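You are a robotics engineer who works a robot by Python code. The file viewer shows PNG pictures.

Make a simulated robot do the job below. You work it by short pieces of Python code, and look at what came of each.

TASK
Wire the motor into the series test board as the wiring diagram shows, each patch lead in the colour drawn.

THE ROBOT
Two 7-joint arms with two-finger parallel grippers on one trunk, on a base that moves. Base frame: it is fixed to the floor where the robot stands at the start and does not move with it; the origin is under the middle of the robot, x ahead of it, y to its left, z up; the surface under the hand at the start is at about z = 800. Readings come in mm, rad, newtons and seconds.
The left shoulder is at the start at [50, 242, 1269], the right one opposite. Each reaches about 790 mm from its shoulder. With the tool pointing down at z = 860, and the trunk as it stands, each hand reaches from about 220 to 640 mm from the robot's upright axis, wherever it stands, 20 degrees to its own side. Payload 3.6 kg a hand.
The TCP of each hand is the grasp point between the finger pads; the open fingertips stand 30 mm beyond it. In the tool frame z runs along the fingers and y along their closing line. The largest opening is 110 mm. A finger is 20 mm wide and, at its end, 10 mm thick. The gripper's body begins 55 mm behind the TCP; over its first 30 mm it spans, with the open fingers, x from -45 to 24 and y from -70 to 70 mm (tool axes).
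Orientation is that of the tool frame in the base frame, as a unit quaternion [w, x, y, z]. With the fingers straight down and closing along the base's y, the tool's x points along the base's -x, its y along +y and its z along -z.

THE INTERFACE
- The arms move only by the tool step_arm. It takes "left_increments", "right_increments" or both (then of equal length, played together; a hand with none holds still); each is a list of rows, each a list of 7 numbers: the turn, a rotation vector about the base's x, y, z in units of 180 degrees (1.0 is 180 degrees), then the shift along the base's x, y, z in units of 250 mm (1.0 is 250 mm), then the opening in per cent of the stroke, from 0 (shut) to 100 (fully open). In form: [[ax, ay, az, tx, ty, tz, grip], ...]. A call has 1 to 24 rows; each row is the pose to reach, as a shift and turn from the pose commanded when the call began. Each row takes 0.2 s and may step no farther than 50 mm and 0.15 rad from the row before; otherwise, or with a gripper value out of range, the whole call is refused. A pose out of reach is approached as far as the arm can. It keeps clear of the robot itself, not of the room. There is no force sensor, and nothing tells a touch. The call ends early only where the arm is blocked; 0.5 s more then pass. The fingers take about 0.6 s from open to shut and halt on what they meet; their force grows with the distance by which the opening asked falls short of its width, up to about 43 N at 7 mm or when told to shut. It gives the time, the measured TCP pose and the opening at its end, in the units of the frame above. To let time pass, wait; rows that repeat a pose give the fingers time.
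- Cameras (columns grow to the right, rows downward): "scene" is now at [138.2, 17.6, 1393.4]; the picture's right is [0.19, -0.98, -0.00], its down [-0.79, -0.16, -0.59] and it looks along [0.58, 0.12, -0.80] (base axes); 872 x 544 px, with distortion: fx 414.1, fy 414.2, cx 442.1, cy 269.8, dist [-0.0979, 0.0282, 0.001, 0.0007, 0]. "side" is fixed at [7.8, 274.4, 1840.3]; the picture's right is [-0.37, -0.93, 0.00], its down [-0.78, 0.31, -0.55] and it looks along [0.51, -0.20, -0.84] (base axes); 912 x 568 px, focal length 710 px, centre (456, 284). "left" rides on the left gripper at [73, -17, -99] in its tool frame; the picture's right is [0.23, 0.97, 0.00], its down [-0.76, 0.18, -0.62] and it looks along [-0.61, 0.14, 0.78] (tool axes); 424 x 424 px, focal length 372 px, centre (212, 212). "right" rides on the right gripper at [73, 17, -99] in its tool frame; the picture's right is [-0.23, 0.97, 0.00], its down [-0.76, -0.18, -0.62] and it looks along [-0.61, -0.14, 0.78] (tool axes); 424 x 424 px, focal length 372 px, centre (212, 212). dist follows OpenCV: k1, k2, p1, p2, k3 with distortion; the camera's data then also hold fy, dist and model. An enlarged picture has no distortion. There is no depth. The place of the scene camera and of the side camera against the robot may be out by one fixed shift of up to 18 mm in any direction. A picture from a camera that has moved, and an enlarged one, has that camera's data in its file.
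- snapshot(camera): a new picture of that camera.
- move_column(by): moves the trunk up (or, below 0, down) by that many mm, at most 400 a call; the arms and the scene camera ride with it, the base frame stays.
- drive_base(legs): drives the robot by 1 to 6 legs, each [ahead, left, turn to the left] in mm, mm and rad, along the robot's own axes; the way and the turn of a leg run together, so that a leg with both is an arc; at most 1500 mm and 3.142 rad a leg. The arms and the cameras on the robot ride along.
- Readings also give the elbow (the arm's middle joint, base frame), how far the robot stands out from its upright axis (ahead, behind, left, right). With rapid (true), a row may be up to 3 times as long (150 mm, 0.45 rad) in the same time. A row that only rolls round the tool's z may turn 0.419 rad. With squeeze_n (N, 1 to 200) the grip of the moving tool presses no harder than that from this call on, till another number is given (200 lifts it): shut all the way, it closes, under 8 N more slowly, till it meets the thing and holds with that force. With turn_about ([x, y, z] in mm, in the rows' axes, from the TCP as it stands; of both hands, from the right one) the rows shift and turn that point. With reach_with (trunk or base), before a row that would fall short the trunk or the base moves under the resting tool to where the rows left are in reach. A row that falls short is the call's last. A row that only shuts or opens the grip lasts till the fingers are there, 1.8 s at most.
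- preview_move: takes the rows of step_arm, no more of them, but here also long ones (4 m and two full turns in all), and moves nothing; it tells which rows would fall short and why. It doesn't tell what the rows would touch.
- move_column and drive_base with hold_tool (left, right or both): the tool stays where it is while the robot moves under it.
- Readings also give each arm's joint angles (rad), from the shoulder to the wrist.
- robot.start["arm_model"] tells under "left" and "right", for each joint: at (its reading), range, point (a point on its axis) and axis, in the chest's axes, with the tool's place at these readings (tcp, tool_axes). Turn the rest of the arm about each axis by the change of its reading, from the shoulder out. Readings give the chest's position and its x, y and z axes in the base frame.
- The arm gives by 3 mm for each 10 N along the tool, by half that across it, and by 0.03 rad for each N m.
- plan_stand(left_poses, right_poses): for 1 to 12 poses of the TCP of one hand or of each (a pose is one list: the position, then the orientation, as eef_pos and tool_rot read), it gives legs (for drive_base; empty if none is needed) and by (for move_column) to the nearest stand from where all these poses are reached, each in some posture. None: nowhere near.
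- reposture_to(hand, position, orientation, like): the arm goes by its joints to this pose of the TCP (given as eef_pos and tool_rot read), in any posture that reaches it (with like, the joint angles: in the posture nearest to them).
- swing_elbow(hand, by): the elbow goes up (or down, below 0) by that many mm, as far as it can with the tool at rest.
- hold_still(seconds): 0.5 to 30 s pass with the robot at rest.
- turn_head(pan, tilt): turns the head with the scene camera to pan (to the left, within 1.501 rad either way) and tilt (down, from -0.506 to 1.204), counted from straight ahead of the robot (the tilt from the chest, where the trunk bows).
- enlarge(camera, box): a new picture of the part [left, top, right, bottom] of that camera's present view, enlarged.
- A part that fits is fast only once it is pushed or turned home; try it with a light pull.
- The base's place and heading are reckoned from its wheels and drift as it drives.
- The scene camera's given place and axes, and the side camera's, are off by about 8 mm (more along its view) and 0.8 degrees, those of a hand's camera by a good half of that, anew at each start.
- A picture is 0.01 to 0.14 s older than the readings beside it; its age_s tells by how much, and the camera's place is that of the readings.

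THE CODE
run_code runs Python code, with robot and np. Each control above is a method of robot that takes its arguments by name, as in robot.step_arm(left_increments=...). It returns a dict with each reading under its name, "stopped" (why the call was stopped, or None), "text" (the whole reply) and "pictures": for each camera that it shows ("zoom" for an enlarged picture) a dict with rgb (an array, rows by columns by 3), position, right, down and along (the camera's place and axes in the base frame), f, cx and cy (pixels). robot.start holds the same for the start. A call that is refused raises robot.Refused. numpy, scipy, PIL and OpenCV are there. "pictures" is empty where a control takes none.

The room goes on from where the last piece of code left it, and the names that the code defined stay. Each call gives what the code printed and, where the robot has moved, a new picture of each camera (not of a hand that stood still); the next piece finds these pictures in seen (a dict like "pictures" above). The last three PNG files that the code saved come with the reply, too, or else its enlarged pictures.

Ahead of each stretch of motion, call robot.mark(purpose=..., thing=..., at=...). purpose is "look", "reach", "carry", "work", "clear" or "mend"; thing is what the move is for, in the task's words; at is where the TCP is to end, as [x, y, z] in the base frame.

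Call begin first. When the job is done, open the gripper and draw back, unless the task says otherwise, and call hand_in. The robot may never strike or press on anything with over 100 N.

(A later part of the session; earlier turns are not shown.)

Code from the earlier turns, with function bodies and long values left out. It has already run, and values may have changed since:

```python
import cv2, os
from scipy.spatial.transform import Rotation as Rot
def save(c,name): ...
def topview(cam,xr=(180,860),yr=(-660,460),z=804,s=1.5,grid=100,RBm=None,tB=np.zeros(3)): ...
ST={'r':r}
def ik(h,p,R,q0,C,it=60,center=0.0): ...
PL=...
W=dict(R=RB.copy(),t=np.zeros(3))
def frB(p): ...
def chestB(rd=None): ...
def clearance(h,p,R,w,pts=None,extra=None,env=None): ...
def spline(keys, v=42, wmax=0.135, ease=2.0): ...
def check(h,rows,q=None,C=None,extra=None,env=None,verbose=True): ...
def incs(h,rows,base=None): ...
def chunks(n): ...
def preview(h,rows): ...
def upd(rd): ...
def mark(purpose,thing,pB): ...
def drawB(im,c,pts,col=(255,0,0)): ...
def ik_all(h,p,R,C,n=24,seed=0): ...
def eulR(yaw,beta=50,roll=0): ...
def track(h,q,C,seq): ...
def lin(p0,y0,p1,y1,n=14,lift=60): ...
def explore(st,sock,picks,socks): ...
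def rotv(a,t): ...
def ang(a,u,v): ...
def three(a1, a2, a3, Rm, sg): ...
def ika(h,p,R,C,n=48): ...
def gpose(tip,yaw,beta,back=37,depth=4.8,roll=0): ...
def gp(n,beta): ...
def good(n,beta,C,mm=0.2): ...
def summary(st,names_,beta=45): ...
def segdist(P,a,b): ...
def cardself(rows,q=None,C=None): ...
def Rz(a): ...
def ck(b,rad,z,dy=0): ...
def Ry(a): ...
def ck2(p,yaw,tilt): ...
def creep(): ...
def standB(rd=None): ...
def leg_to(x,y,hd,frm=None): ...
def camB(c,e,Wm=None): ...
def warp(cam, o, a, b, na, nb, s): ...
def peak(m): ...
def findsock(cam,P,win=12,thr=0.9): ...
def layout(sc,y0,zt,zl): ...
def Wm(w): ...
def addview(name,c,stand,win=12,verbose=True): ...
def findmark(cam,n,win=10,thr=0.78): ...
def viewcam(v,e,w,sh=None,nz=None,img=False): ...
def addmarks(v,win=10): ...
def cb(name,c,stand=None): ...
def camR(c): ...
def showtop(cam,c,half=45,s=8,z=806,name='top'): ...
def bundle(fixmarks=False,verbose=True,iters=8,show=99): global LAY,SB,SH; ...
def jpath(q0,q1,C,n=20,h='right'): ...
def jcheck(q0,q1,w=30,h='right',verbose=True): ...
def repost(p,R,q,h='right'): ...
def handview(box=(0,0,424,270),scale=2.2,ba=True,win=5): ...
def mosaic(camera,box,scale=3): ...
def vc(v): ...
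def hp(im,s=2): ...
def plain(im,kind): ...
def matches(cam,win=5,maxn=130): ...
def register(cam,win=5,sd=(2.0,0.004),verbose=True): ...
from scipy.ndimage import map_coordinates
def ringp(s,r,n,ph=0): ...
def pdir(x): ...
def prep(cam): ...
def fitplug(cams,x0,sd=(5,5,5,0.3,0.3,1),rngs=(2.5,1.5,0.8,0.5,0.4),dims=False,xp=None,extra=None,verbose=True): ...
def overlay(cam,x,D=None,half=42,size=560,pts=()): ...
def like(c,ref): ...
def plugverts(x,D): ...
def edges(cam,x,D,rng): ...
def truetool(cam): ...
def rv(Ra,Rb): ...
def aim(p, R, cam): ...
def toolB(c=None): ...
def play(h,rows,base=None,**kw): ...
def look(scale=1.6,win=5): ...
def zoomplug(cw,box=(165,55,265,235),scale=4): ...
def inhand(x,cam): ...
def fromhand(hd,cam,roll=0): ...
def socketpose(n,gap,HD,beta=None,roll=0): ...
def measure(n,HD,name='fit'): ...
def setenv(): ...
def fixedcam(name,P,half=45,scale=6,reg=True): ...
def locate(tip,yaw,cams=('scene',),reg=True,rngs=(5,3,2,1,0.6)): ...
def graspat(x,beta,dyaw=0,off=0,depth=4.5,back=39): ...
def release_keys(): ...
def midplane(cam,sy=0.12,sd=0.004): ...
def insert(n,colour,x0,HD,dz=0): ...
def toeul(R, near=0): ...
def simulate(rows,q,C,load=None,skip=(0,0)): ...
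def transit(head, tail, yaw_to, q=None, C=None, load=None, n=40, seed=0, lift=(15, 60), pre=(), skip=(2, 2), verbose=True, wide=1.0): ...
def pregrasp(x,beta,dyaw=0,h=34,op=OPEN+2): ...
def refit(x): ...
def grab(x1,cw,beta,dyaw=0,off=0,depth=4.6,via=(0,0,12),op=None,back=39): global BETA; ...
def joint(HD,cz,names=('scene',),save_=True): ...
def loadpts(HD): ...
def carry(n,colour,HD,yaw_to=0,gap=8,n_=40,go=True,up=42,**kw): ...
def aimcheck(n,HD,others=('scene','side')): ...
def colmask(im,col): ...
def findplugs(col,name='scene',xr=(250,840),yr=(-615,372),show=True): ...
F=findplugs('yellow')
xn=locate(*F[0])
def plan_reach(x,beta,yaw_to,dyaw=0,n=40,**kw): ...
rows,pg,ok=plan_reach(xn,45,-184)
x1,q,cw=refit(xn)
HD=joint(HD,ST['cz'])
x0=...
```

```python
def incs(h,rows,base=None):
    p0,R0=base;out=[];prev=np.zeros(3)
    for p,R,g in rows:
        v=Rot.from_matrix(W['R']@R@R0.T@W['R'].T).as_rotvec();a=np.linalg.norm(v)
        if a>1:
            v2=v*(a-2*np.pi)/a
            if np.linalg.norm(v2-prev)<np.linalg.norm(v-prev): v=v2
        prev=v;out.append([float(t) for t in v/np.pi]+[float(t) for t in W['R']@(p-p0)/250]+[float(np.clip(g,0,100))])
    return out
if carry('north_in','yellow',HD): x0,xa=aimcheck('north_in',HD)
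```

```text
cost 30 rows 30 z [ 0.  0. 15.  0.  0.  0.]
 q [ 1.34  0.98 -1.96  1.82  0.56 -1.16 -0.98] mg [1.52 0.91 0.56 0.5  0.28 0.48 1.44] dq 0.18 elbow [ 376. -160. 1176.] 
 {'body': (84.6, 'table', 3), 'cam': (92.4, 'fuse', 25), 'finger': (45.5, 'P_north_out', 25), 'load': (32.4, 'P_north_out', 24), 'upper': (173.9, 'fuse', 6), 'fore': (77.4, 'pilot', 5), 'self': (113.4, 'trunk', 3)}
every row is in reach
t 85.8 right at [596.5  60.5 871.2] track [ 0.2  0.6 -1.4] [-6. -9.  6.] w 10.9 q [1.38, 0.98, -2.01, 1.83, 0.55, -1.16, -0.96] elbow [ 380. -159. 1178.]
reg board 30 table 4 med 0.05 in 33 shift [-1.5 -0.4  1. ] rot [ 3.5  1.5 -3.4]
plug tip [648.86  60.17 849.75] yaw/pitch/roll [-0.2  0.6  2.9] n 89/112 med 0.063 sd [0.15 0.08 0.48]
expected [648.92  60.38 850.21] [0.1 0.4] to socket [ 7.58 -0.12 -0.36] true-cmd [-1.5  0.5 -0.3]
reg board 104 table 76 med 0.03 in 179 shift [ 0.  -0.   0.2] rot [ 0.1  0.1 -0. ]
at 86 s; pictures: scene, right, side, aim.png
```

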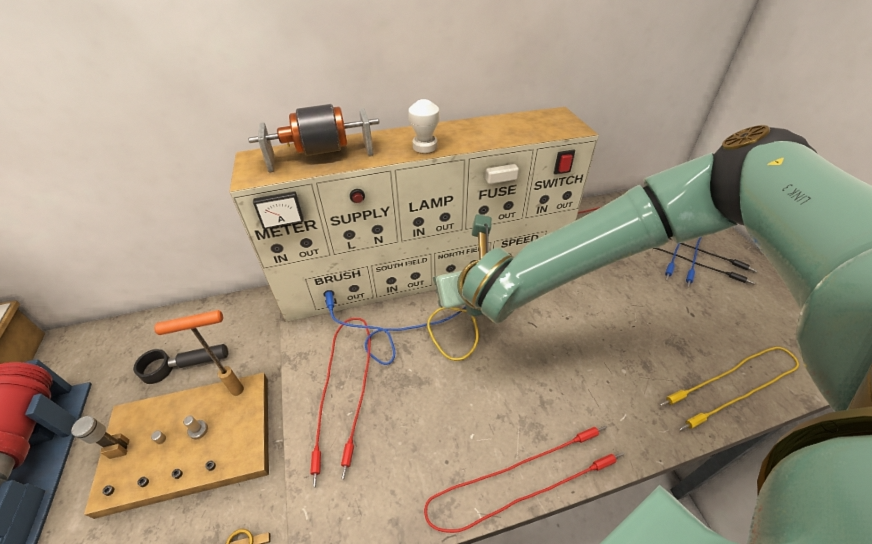

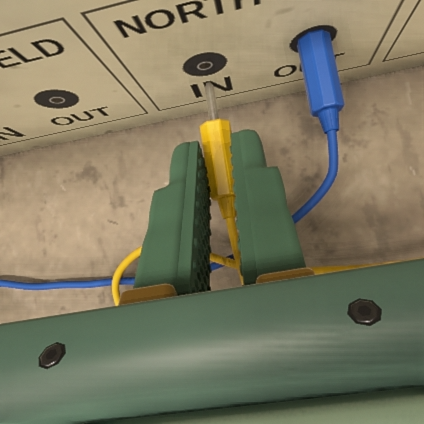

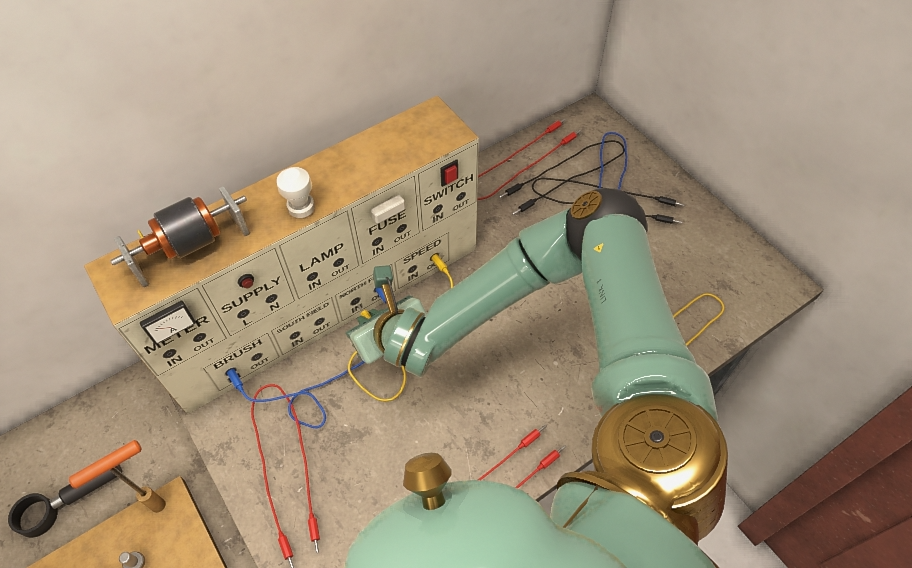

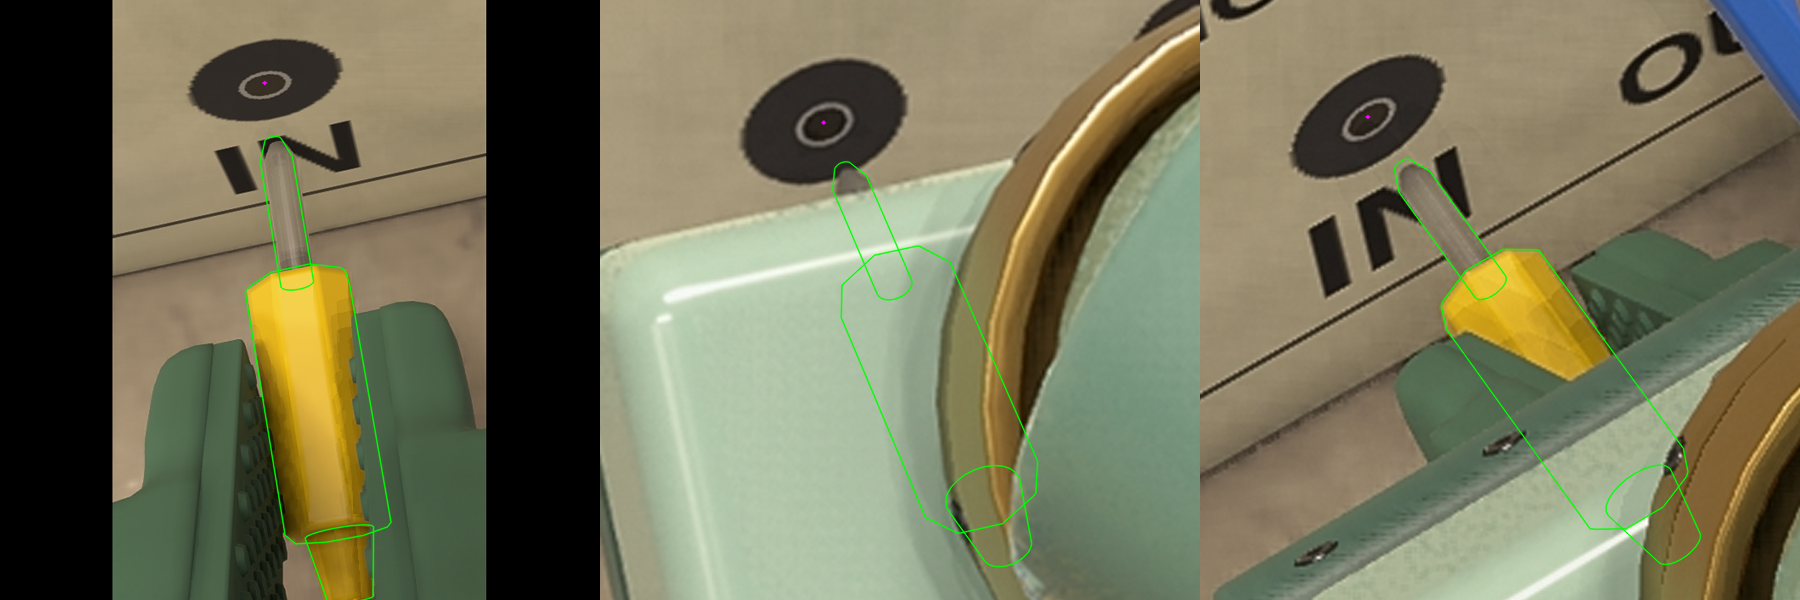

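```python
assert insert('north_in','yellow',x0,HD,dz=0.3)
xf1=locate((329,-172),96);xf2=locate((287,-177),96)
for x in(xf1,xf2):
    rows,pg,ok=plan_reach(x,46,96,n=40)
```

```text
t 87.2 right at [607.8  61.  872.1] track [-2.1  1.2 -0.4] [ -5. -10.   3.] w 10.9 q [1.4, 0.96, -2.04, 1.78, 0.56, -1.12, -0.97] elbow [ 384. -150. 1180.]
reg board 31 table 2 med 0.06 in 33 shift [-0.7 -0.6  0.4] rot [ 2.8  0.3 -1.8]
entered: depth 4.8 (by plug 4.8) side 0.4 up 0.8
t 89.0 right at [622.2  61.3 871.7] track [ 1.1  1.5 -0.8] [-7. -9.  4.] w 10.8 q [1.41, 0.94, -2.03, 1.73, 0.57, -1.08, -1.01] elbow [ 390. -148. 1184.]
reg board 20 table 2 med 0.05 in 22 shift [-1.2 -1.3  0.7] rot [ 4.1  2.3 -0.1]
after pull: depth 18.33 (by plug 18.35) side 0.2 up 0.6
reg board 0 table 99 med 0.02 in 98 shift [0.1 0.1 0.4] rot [ 0.2  0.2 -0. ]
plug tip [ 329.72 -172.43  806.  ] yaw/pitch/roll [96.2  0.2  1.7] n 146/155 med 0.028 sd [0.08 0.16 0.2 ]
reg board 0 table 98 med 0.03 in 98 shift [0.2 0.1 0.5] rot [ 0.2  0.2 -0. ]
plug tip [ 288.02 -177.02  805.97] yaw/pitch/roll [96.3  0.2  1.3] n 146/159 med 0.044 sd [0.07 0.16 0.2 ]
cost 45 rows 21 z [-58.  37.  54.  27. -13.   0.]
 q [ 0.18  1.65 -1.33  1.31 -2.84 -1.32  0.79] mg [1.33 0.79 0.35 0.32 0.02 1.54 1.99] dq 0.38 elbow [ 232. -278. 1244.] 
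 {'body': (72.9, 'table', 18), 'cam': (50.4, 'fuse', 3), 'finger': (27.7, 'P_north_in', 3), 'upper': (241.6, 'switch', 3), 'fore': (130.5, 'fuse', 3), 'self': (137.0, 'trunk', 6)}
every row is in reach
at grasp [ 0.7   1.55 -1.87  1.23 -2.84 -1.3   0.76] 2.4
cost 39 rows 20 z [-59.   2.  34.  20. -13.   0.]
 q [ 0.38  1.69 -1.64  1.39 -2.8  -1.28  0.65] mg [1.51 0.75 0.34 0.33 0.06 1.58 1.97] dq 0.42 elbow [ 221. -281. 1256.] 
 {'body': (71.3, 'table', 17), 'cam': (52.1, 'fuse', 3), 'finger': (26.1, 'P_north_in', 3), 'upper': (242.5, 'switch', 3), 'fore': (132.2, 'fuse', 3), 'self': (143.4, 'trunk', 6)}
every row is in reach
at grasp [ 0.4   1.59 -1.69  1.31 -2.78 -1.25  0.61] 0.0
at 89 s; pictures: scene, right, side, ins.png, loc.png
```

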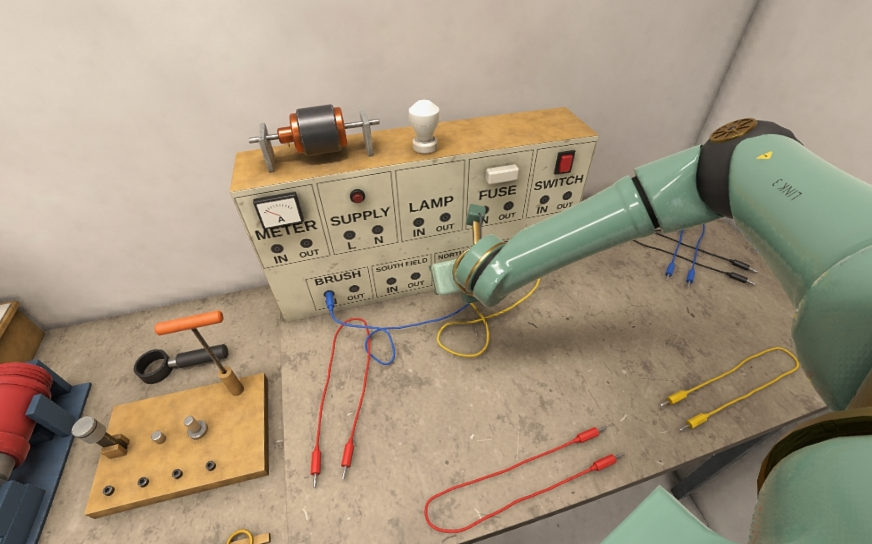

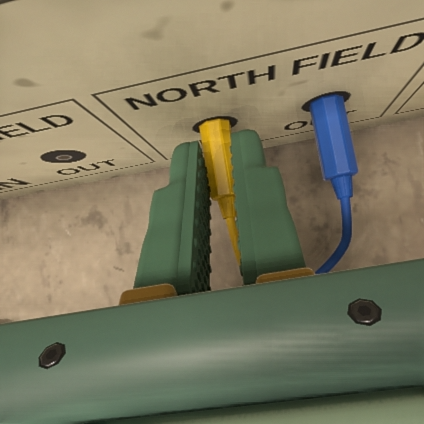

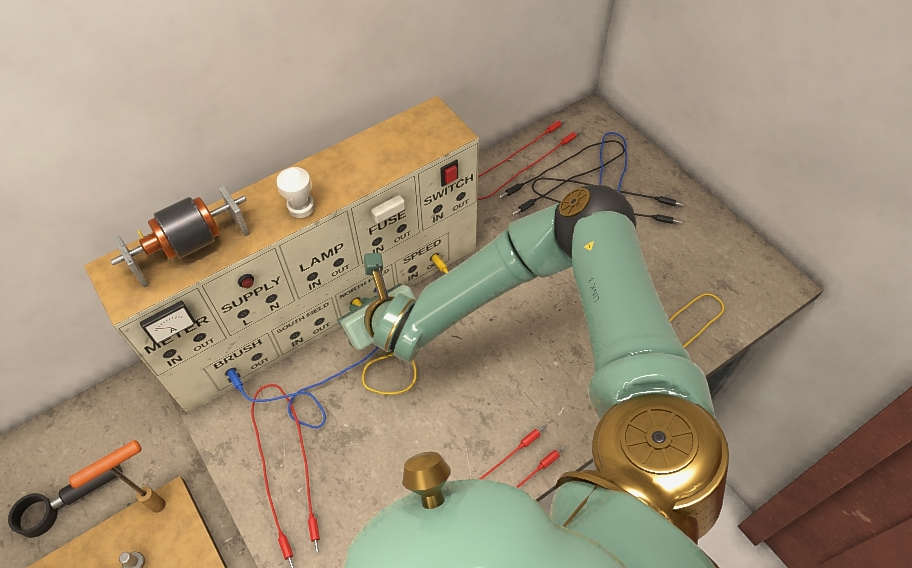

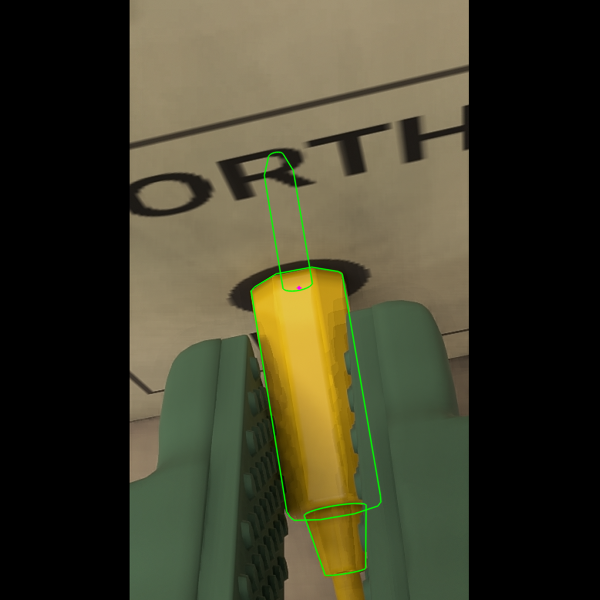

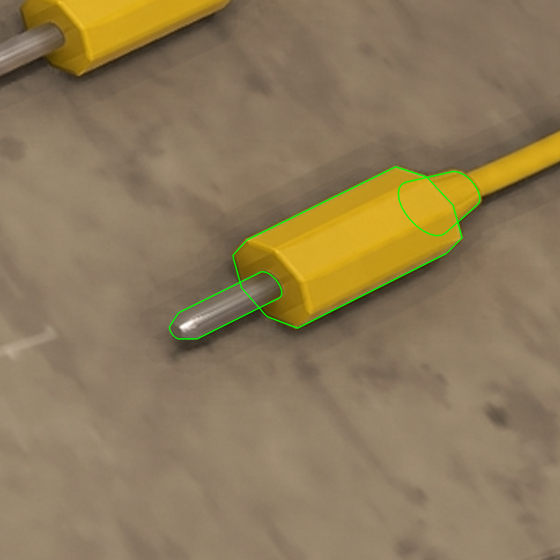

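```python
for x,be,dy in[(xf1,50,-10),(xf1,54,-14),(xf2,50,-10)]:
    print(be,dy);rows,pg,ok=plan_reach(x,be,96+dy,dyaw=dy,n=40)
print(ST['r']['chest position'],ST['r']['chest axes'])
def chest_at(z):
    pit=np.interp(z,[1000,1252,1269.5,1489],[0.272,0.0959,0.0837,0.0076]);T=np.eye(4);T[:3,:3]=Ry(np.degrees(pit));T[:3,3]=(np.interp(z,[1000,1252,1269.5,1489],[105,36,29.2,1.4]),0,z);return T
def standC(x,y,hd,z):
    T=np.eye(4);T[:3,:3]=Rz(hd);T[:3,3]=(x,y,0);return T@chest_at(z)
print(chestB().round(2),standC(*standB(),1252).round(2))
PL['BR1']=(522,-381,134);PL['BR2']=(550,-352,136)
LM=['BR1','BR2','KA1','KA2','KB1','KB2','RC1','RC2','YF1','YF2','south_in','brush_out','meter_in','speed_in','fuse_in']
summary((10,-90,50,1110),LM,48)
```

```text
50 -10
cost 29 rows 19 z [-71.  21.  39.  19. -16.   0.]
 q [ 0.8   1.64 -1.99  1.3  -2.68 -1.35  0.78] mg [1.5  0.76 0.33 0.29 0.18 1.52 1.97] dq 0.42 elbow [ 219. -282. 1237.] 
 {'body': (66.6, 'table', 16), 'cam': (52.5, 'fuse', 3), 'finger': (26.9, 'P_north_in', 3), 'upper': (242.1, 'switch', 3), 'fore': (129.4, 'table', 15), 'self': (131.0, 'trunk', 6)}
every row is in reach
at grasp [ 0.84  1.53 -2.14  1.21 -2.56 -1.34  0.7 ] 0.0
54 -14
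cost 22 rows 20 z [ 24.  41.  28.  24. -19.   0.]
 q [ 0.99  1.61 -2.25  1.25 -2.52 -1.43  0.76] mg [1.5  0.94 0.31 0.52 0.35 1.43 1.99] dq 0.35 elbow [ 221. -281. 1227.] 
 {'body': (57.0, 'table', 17), 'cam': (44.6, 'fuse', 3), 'finger': (21.7, 'P_north_in', 3), 'upper': (238.2, 'switch', 3), 'fore': (104.4, 'table', 14), 'self': (168.6, 'trunk', 6)}
every row is in reach
at grasp [ 0.89  1.48 -2.3   1.15 -2.34 -1.46  0.67] 0.1
50 -10
cost 25 rows 20 z [-86.  41.  21.  21. -23.   0.]
 q [ 0.85  1.69 -2.14  1.36 -2.65 -1.33  0.67] mg [1.5  0.82 0.28 0.27 0.22 1.49 1.99] dq 0.34 elbow [ 206. -286. 1246.] 
 {'body': (61.4, 'table', 16), 'cam': (53.5, 'fuse', 3), 'finger': (24.3, 'P_north_in', 3), 'upper': (239.8, 'switch', 3), 'fore': (113.8, 'table', 11), 'self': (104.2, 'trunk', 7)}
every row is in reach
at grasp [ 0.91  1.57 -2.31  1.27 -2.5  -1.33  0.57] 0.0
[-20.5, 243.7, 1249.8] [[0.8552, 0.5091, -0.0975], [-0.5116, 0.8593, -0.0002], [0.0837, 0.05, 0.9952]]
[[   0.95   -0.31    0.09   35.25]
 [   0.31    0.95    0.03  241.77]
 [  -0.1    -0.      1.   1248.99]
 [   0.      0.      0.      1.  ]] [[   0.95   -0.31    0.09   33.09]
 [   0.31    0.95    0.03  239.31]
 [  -0.1     0.      1.   1252.  ]
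 [   0.      0.      0.      1.  ]]
(10, -90, 50, 1110) [ 256. -173. 1106.]
BR1        | m0.62 [-0.2, 1.8, -1.4, 1.0, -2.2, -2.0, 0.6] z1140-1145 | m0.56 [-0.2, 1.8, -1.4, 1.0, -0.4, 2.0, 2.4] z1023-1145
BR2        | m0.45 [-0.1, 1.8, -1.3, 1.0, -2.4, -2.0, 0.8] z1130-1140 | m0.39 [-0.1, 1.8, -1.3, 1.0, -0.6, 2.0, 2.6] z1024-1140
KA1        | m0.61 [0.7, 2.0, -1.6, 1.6, 2.1, -1.6, 0.1] z1051-1207 | m0.61 [0.7, 2.0, -1.6, 1.6, -2.0, 1.6, 2.3] z1118-1207
KA2        | m0.57 [0.6, 2.0, -1.5, 1.7, 2.1, -1.5, 0.2] z1065-1220 | m0.57 [0.6, 2.0, -1.5, 1.7, -1.9, 1.5, 2.4] z1113-1220
KB1        | m0.61 [0.1, 1.6, -1.1, 0.7, -2.3, -1.7, 1.4] z993-1101 | m0.29 [1.3, 1.7, -2.1, 0.7, -0.4, 1.7, -2.7] z993-1101
KB2        | m0.74 [-0.1, 1.8, -1.3, 1.1, -2.0, -1.6, 1.1] z978-1152 | m0.44 [1.6, 1.9, -2.1, 1.1, -0.7, 1.5, -2.5] z978-1148
RC1        | m0.79 [0.2, 1.3, -0.0, 0.8, 1.0, -1.8, -0.9] z981-1082 | m0.46 [1.6, 1.5, -2.1, 0.8, -2.4, 1.5, 1.5] z981-1082
RC2        | m0.91 [0.4, 1.7, -1.0, 1.2, 1.6, -1.5, -0.6] z1084-1136 | m0.68 [-0.3, 1.8, -0.5, 1.2, -2.2, 1.3, 1.8] z1084-1136
YF1        | -                                                       | -                                                      
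YF2        | -                                                       | -                                                      
south_in   | m0.55 [1.3, 0.7, -1.3, 1.8, 1.3, -2.3, -0.5] z975-1180 | m0.30 [1.2, 0.7, -1.1, 1.8, 2.6, 2.4, 0.8] z975-1180
brush_out  | m0.80 [1.7, 0.5, -1.8, 1.5, 1.4, -2.0, -0.5] z980-1175 | m0.26 [2.0, 0.4, -2.3, 1.5, -2.6, 1.6, 1.7] z980-1175
meter_in   | m0.59 [1.8, 0.2, -1.5, 1.0, 1.4, -2.1, -0.8] z996-1204 | m0.45 [1.4, 0.1, -0.8, 1.0, 2.3, 2.3, 0.4] z996-1204
speed_in   | m0.13 [1.5, 1.4, -1.7, 2.4, 1.1, -2.0, -0.5] z988-1115 | m0.13 [0.2, 1.2, -0.3, 2.4, 2.7, 2.2, 0.9] z988-988
fuse_in    | m0.17 [2.2, 1.3, -2.0, 2.3, 1.6, -2.2, -0.5] z1043-1298 | m0.17 [-0.2, 2.4, 0.2, 2.3, -2.5, 1.5, 1.8] z1043-1298
at 89 s; pictures: scene, side
```

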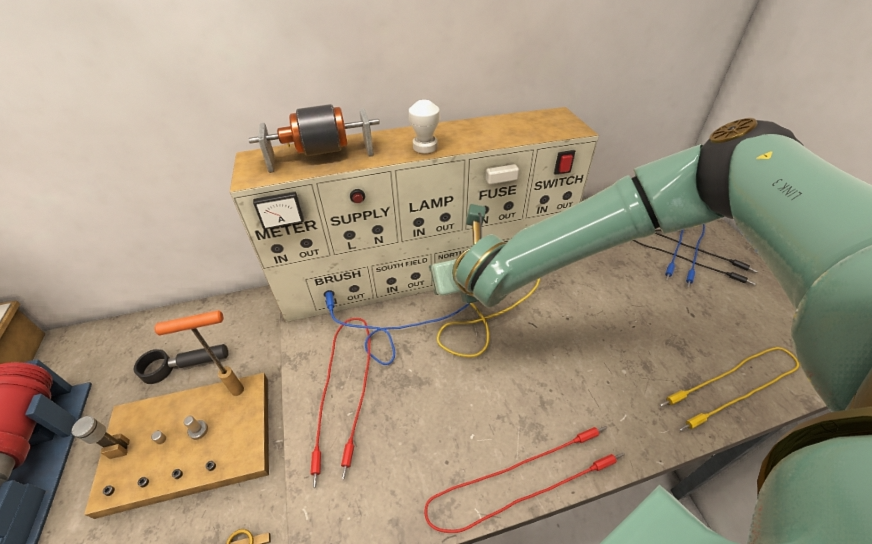

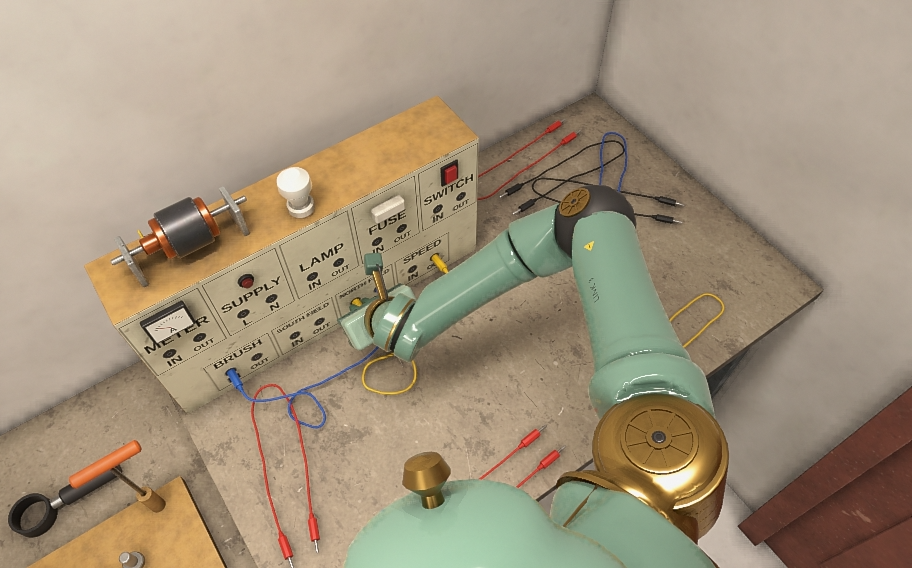

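```python
PL['Ya']=(285,-178,100);PL['Yb']=(272,-185,125)
for st in[(0,229,17,1252),(-60,100,20,1252),(-100,0,20,1200),(-60,0,30,1300),(-120,-60,25,1150)]:
    summary(st,['Ya','Yb','lamp_out'],50)
```

```text
(0, 229, 17, 1252) [ 124.   14. 1250.]
Ya         | m0.11 [2.7, 2.5, -2.4, 1.2, 2.5, -2.4, 1.8] z1042-1042 | -                                                      
Yb         | -                                                       | m0.11 [1.2, 1.4, -2.4, 1.1, -0.8, 1.5, 2.9] z1199-1199
lamp_out   | m0.54 [1.6, 1.0, -1.9, 2.0, 0.8, -1.3, -1.1] z970-1274 | m0.23 [0.4, 0.3, -0.1, 2.0, 2.6, 1.7, -0.1] z970-996
(-60, 100, 20, 1252) [  75. -108. 1250.]
Ya         | -                                                       | m0.21 [-0.1, 1.5, -0.9, 1.6, -0.5, 1.0, -2.8] z1208-1208
Yb         | m0.44 [-0.3, 0.8, 0.2, 1.4, 2.4, -2.2, 1.8] z1045-1165 | m0.25 [-0.2, 1.2, -0.3, 1.4, -1.5, 1.6, -2.8] z1062-1193
lamp_out   | m0.91 [1.4, 0.7, -1.6, 1.6, 0.9, -1.4, -1.2] z991-1292 | m0.45 [0.6, 0.1, -0.2, 1.6, 2.4, 1.6, 0.0] z991-1047
(-100, 0, 20, 1200) [  48. -203. 1198.]
Ya         | -                                                       | -                                                      
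Yb         | m0.45 [-0.1, 0.9, 0.1, 1.7, 2.4, -2.1, 2.1] z975-1144 | m0.64 [0.0, 1.2, -0.4, 1.7, -1.5, 1.6, -2.4] z975-1163
lamp_out   | m0.80 [1.5, 0.4, -1.6, 1.3, 1.0, -1.5, -1.3] z998-1260 | m0.43 [1.0, 0.0, -0.5, 1.3, 2.4, 1.7, 0.2] z998-1260
(-60, 0, 30, 1300) [ 100. -187. 1299.]
Ya         | m0.17 [1.1, 1.4, -2.4, 1.6, -2.5, -0.7, 0.3] z1230-1235 | m0.10 [-0.0, 1.4, -1.2, 1.6, -0.2, 0.7, -2.9] z1223-1223
Yb         | m0.31 [-0.3, 1.2, -0.5, 1.5, 2.5, -1.2, 1.2] z1170-1184 | m0.43 [-0.3, 1.2, -0.5, 1.5, -1.3, 1.2, -2.6] z1170-1218
lamp_out   | m1.01 [1.2, 0.6, -1.4, 1.4, 0.8, -1.5, -1.1] z1039-1312 | m0.51 [0.6, 0.1, -0.3, 1.4, 2.3, 1.5, 0.3] z1039-1312
(-120, -60, 25, 1150) [  57. -244. 1147.]
Ya         | -                                                       | -                                                      
Yb         | -                                                       | -                                                      
lamp_out   | m0.78 [1.7, 0.4, -1.6, 1.2, 1.1, -1.6, -1.3] z980-1245 | m0.43 [1.1, 0.0, -0.4, 1.2, 2.4, 1.8, 0.2] z980-1245
at 89 s; pictures: none, as the robot has not moved
```

```python
rows,pg,ok=plan_reach(xf1,54,96-12,dyaw=-12,n=70);assert ok
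mark('reach','second yellow patch lead',pg);assert play('right',rows)
x1,q,cw=refit(xf1);assert q>70
```

```text
cost 22 rows 20 z [ 24.  41.  28.  24. -19.   0.]
 q [ 1.    1.6  -2.25  1.23 -2.54 -1.46  0.78] mg [1.5  0.95 0.31 0.52 0.32 1.41 1.99] dq 0.35 elbow [ 224. -280. 1225.] 
 {'body': (57.0, 'table', 17), 'cam': (44.7, 'fuse', 3), 'finger': (21.7, 'P_north_in', 3), 'upper': (238.3, 'switch', 3), 'fore': (104.3, 'table', 14), 'self': (169.4, 'trunk', 6)}
every row is in reach
at grasp [ 0.9   1.47 -2.29  1.13 -2.36 -1.48  0.68] 0.1
t 93.3 right at [ 332.  -233.1  860.3] track [ 0.4  0.9 -1. ] [ 2. -5.  8.] w 27.8 q [0.98, 1.6, -2.24, 1.23, -2.54, -1.46, 0.77] elbow [ 223. -278. 1225.]
reg board 0 table 63 med 0.02 in 63 shift [-0.8 -0.5  0.8] rot [ 0.3  1.9 -2.6]
plug tip [ 329.77 -172.42  805.94] yaw/pitch/roll [96.2  0.  -1.5] n 116/137 med 0.025 sd [0.1  0.11 0.14]
true-cmd [-0.5  0.5 -0.1]
at 93 s; pictures: scene, right, side, pre.png
```

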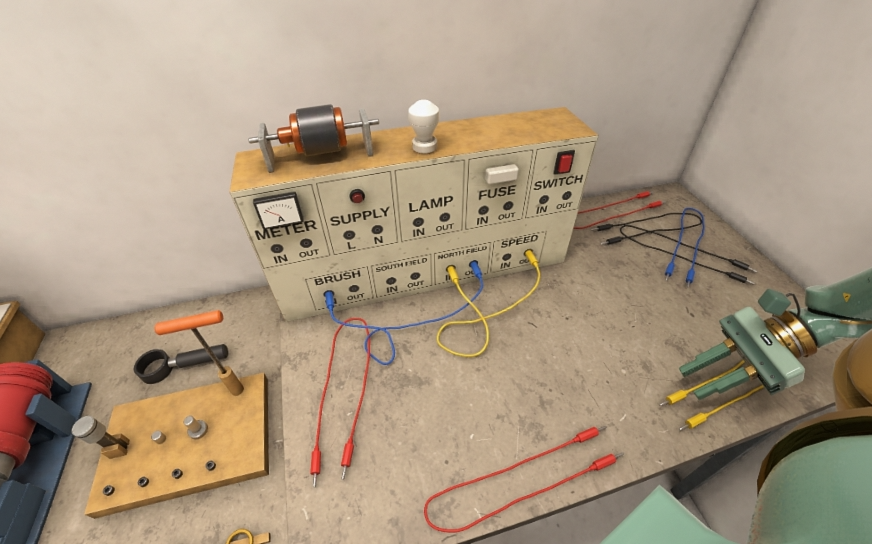

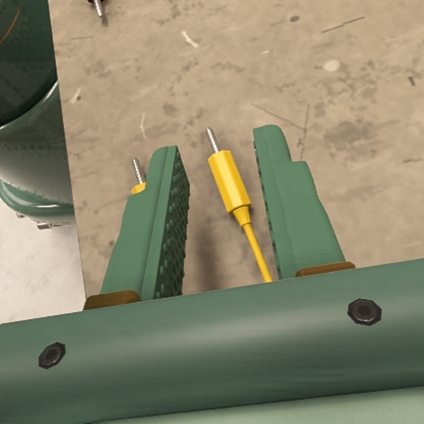

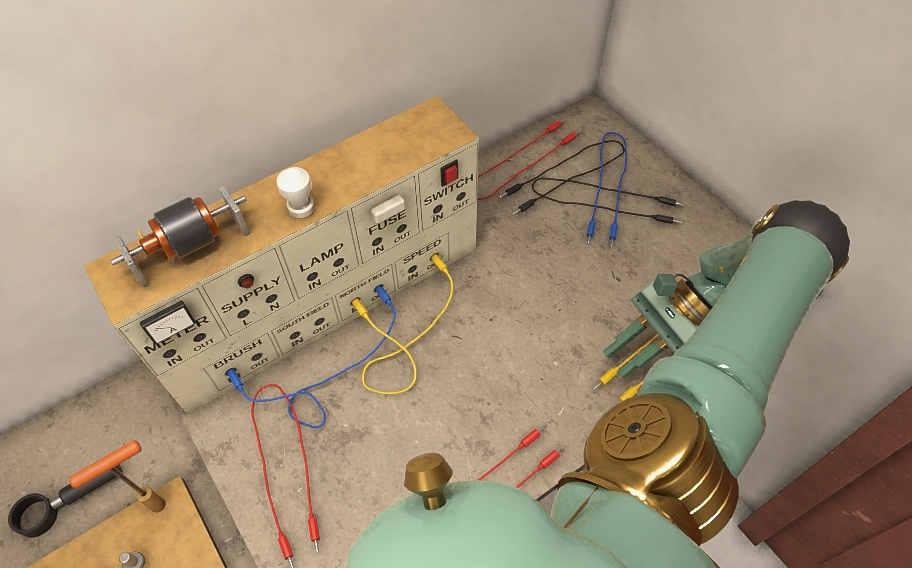

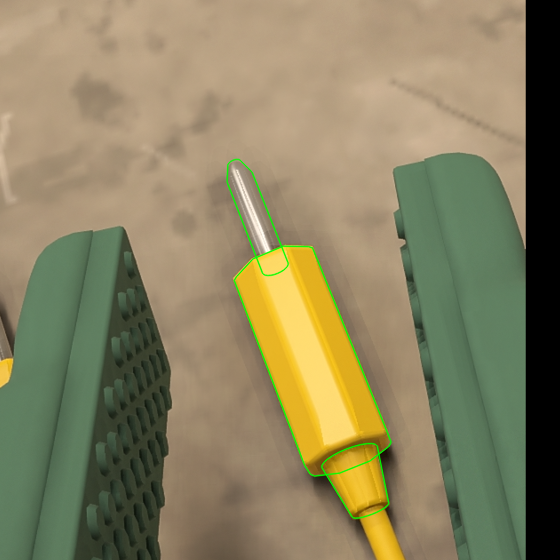

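```python
HD=grab(x1,cw,54,dyaw=-6,depth=4.7);HD=joint(HD,ST['cz'])
assert 9.5<ST['r']['right_width']<12.5
ST['yaw']=90
if carry('speed_in','yellow',HD,n_=90,up=25): x0,xa=aimcheck('speed_in',HD)
```

```text
t 95.1 right at [ 332.1 -226.3  825.9] track [-2.4  2.2 -1.2] [ 9. -7.  4.] w 10.8 q [0.9, 1.44, -2.27, 1.07, -2.42, -1.54, 0.7] elbow [ 254. -265. 1188.]
reg board 0 table 41 med 0.03 in 40 shift [ 0.9 -1.2  0.6] rot [-0.9  1.6 -1.8]
off [-1.1  0.4 -0.6] lowest 800.8
plug tip [ 332.83 -172.35  806.  ] yaw/pitch/roll [90.1  0.   0.9] n 83/97 med 0.068 sd [0.09 0.11 0.1 ]
plug tip [ 332.97 -172.82  807.27] yaw/pitch/roll [90.   1.5  2. ] n 75/88 med 0.050 sd [0.1  0.23 0.49]
flat False (array([16.394,  0.057, 55.689]), array([ 0.604, -0.   ,  0.797]))
reg board 0 table 84 med 0.03 in 83 shift [0.1 0.  0.4] rot [ 0.2  0.2 -0.1]
plug tip [ 332.99 -172.81  806.74] yaw/pitch/roll [90.1  0.5  0.8] n 187/213 med 0.065 sd [0.06 0.04 0.13]
(array([15.97 ,  0.071, 56.007]), array([ 0.59 , -0.001,  0.807]))
cost 18 rows 17 z [-10.  53.  21.  12.  -3.   0.]
 q [ 1.46  1.19 -2.26  1.81  0.08 -0.99 -0.71] mg [1.51 0.92 0.27 0.5  0.27 1.34 2.2 ] dq 0.36 elbow [ 338. -209. 1200.] 
 {'body': (57.6, 'table', 3), 'cam': (123.1, 'fuse', 12), 'finger': (44.8, 'table', 3), 'load': (48.9, 'table', 3), 'upper': (271.6, 'rightwall', 5), 'fore': (107.2, 'table', 4), 'self': (181.9, 'trunk', 12)}
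every row is in reach
t 98.9 right at [594.4 -47.3 871.5] track [-1.3  2.6  1.2] [-4. -9.  6.] w 10.8 q [1.25, 1.24, -1.99, 1.82, 0.08, -0.97, -0.84] elbow [ 321. -223. 1182.]
reg board 35 table 4 med 0.04 in 38 shift [-0.6 -1.5 -1. ] rot [ 3.5  0.2 -0.5]
plug tip [649.22 -48.04 851.08] yaw/pitch/roll [ 0.5  1.9 -1.9] n 79/100 med 0.049 sd [0.22 0.09 0.4 ]
expected [648.61 -48.24 850.84] [0.3 0.5] to socket [ 7.89 -1.29 -0.99] true-cmd [-1.9  1.5  0.2]
reg board 114 table 61 med 0.03 in 173 shift [0.  0.  0.2] rot [ 0.1  0.  -0.1]
at 99 s; pictures: scene, right, side, fit.png, joint.png, aim.png
```

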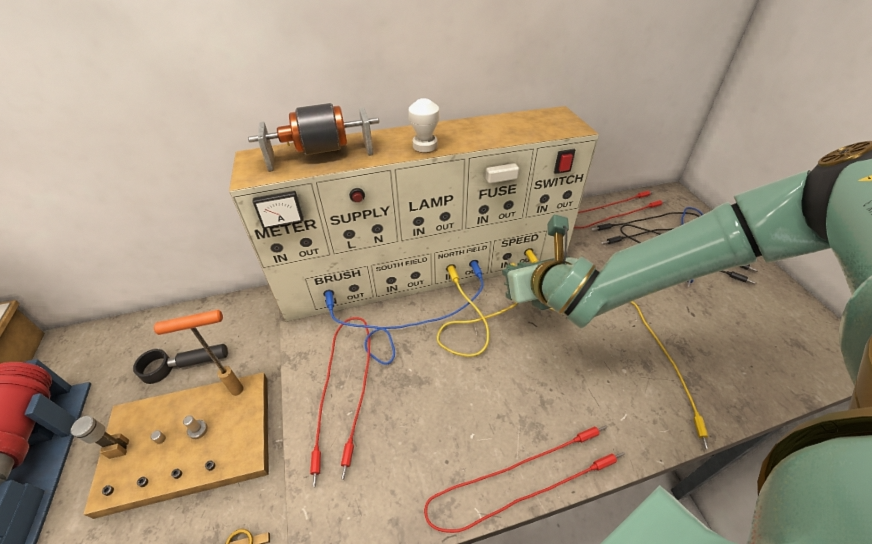

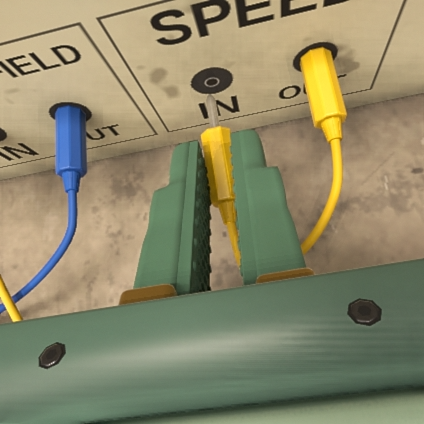

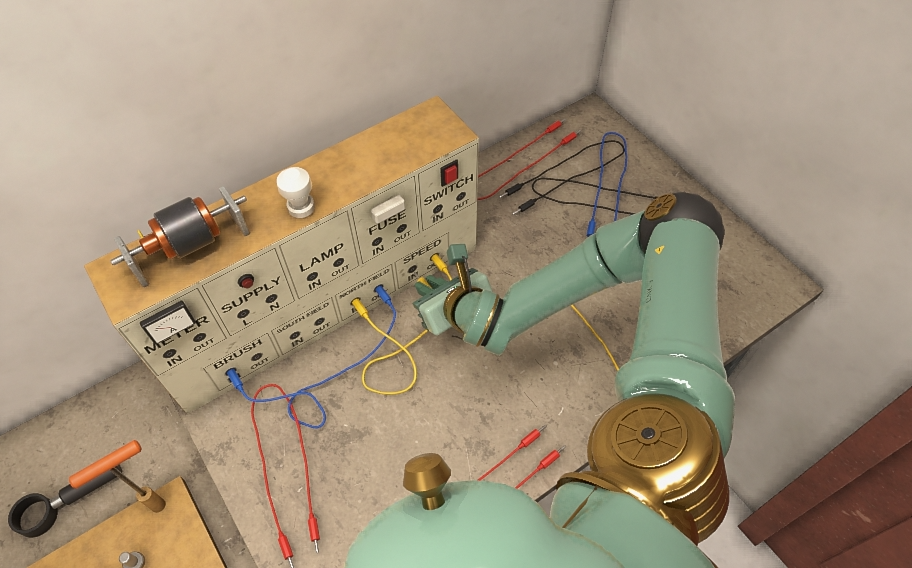

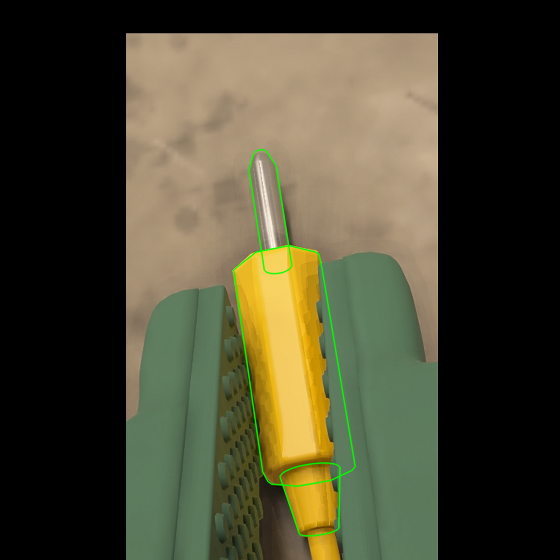

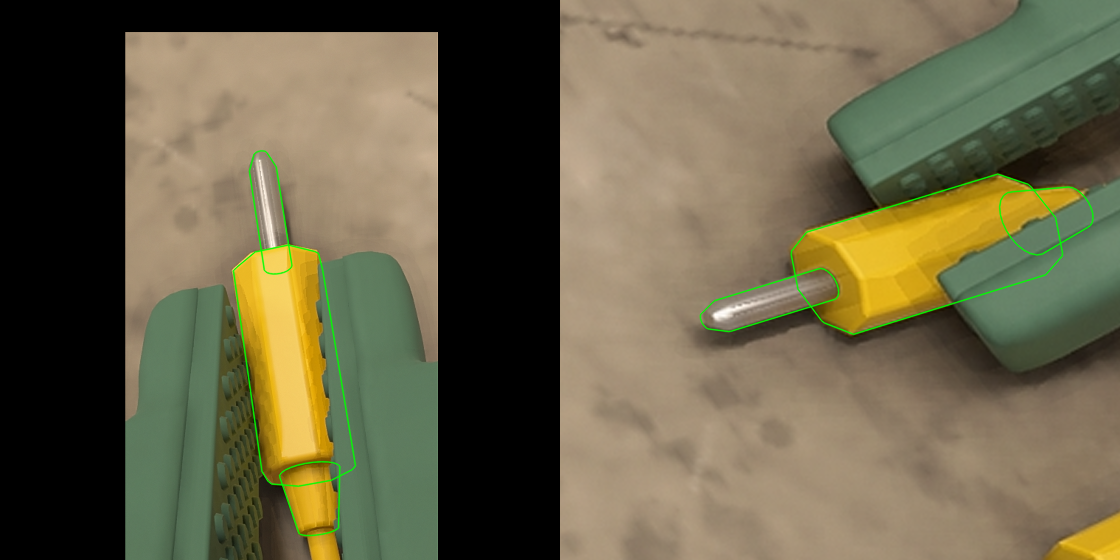

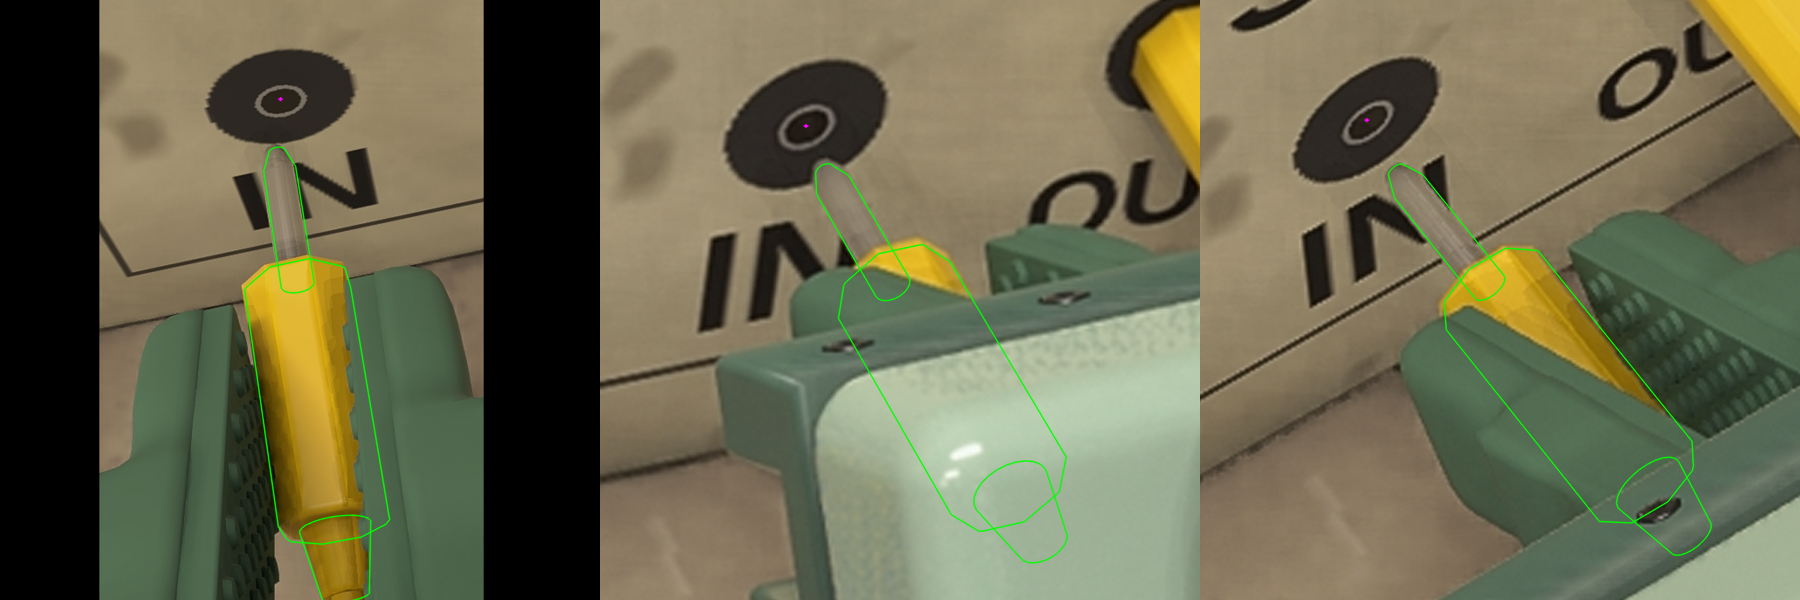

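```python
def refine(xa):
    cs=ST['cs'];x,q=fitplug(cs,xa,sd=(1,1,0.7,0.03,0.015,0.1),rngs=(0.8,0.6,0.4),extra=midplane(cs[0]))
    save(np.hstack([overlay(c,x,half=32,size=500) for c in cs]),'aim');return x,inhand(x,cs[0])
x0,HD=refine(xa)
assert insert('speed_in','yellow',x0,HD)
F=findplugs('yellow',xr=(225,600))
```

```text
plug tip [649.17 -48.07 851.21] yaw/pitch/roll [ 0.5  2.2 -3.3] n 136/177 med 0.075 sd [0.08 0.07 0.19]
t 100.1 right at [607.8 -50.7 869.1] track [-1.2  0.7  0.2] [-5. -7.  8.] w 10.8 q [1.25, 1.22, -1.98, 1.77, 0.08, -0.93, -0.86] elbow [ 328. -213. 1179.]
reg board 40 table 3 med 0.03 in 42 shift [-1.7  0.2 -0.3] rot [ 4.  -0.7 -0.8]
entered: depth 5.1 (by plug 5.4) side -0.1 up -0.3
t 101.7 right at [620.1 -49.9 869.3] track [-0.1  1.4  0.3] [ -3. -12.   9.] w 10.8 q [1.26, 1.2, -1.97, 1.72, 0.09, -0.9, -0.87] elbow [ 332. -211. 1178.]
reg board 40 table 0 med 0.02 in 39 shift [-0.5  0.  -0.3] rot [ 1.2  1.4 -3.4]
after pull: depth 18.32 (by plug 18.03) side -0.0 up -0.1
yellow [ 253. -197.] 158 2186
at 102 s; pictures: scene, right, side, aim.png, ins.png, top.png
```

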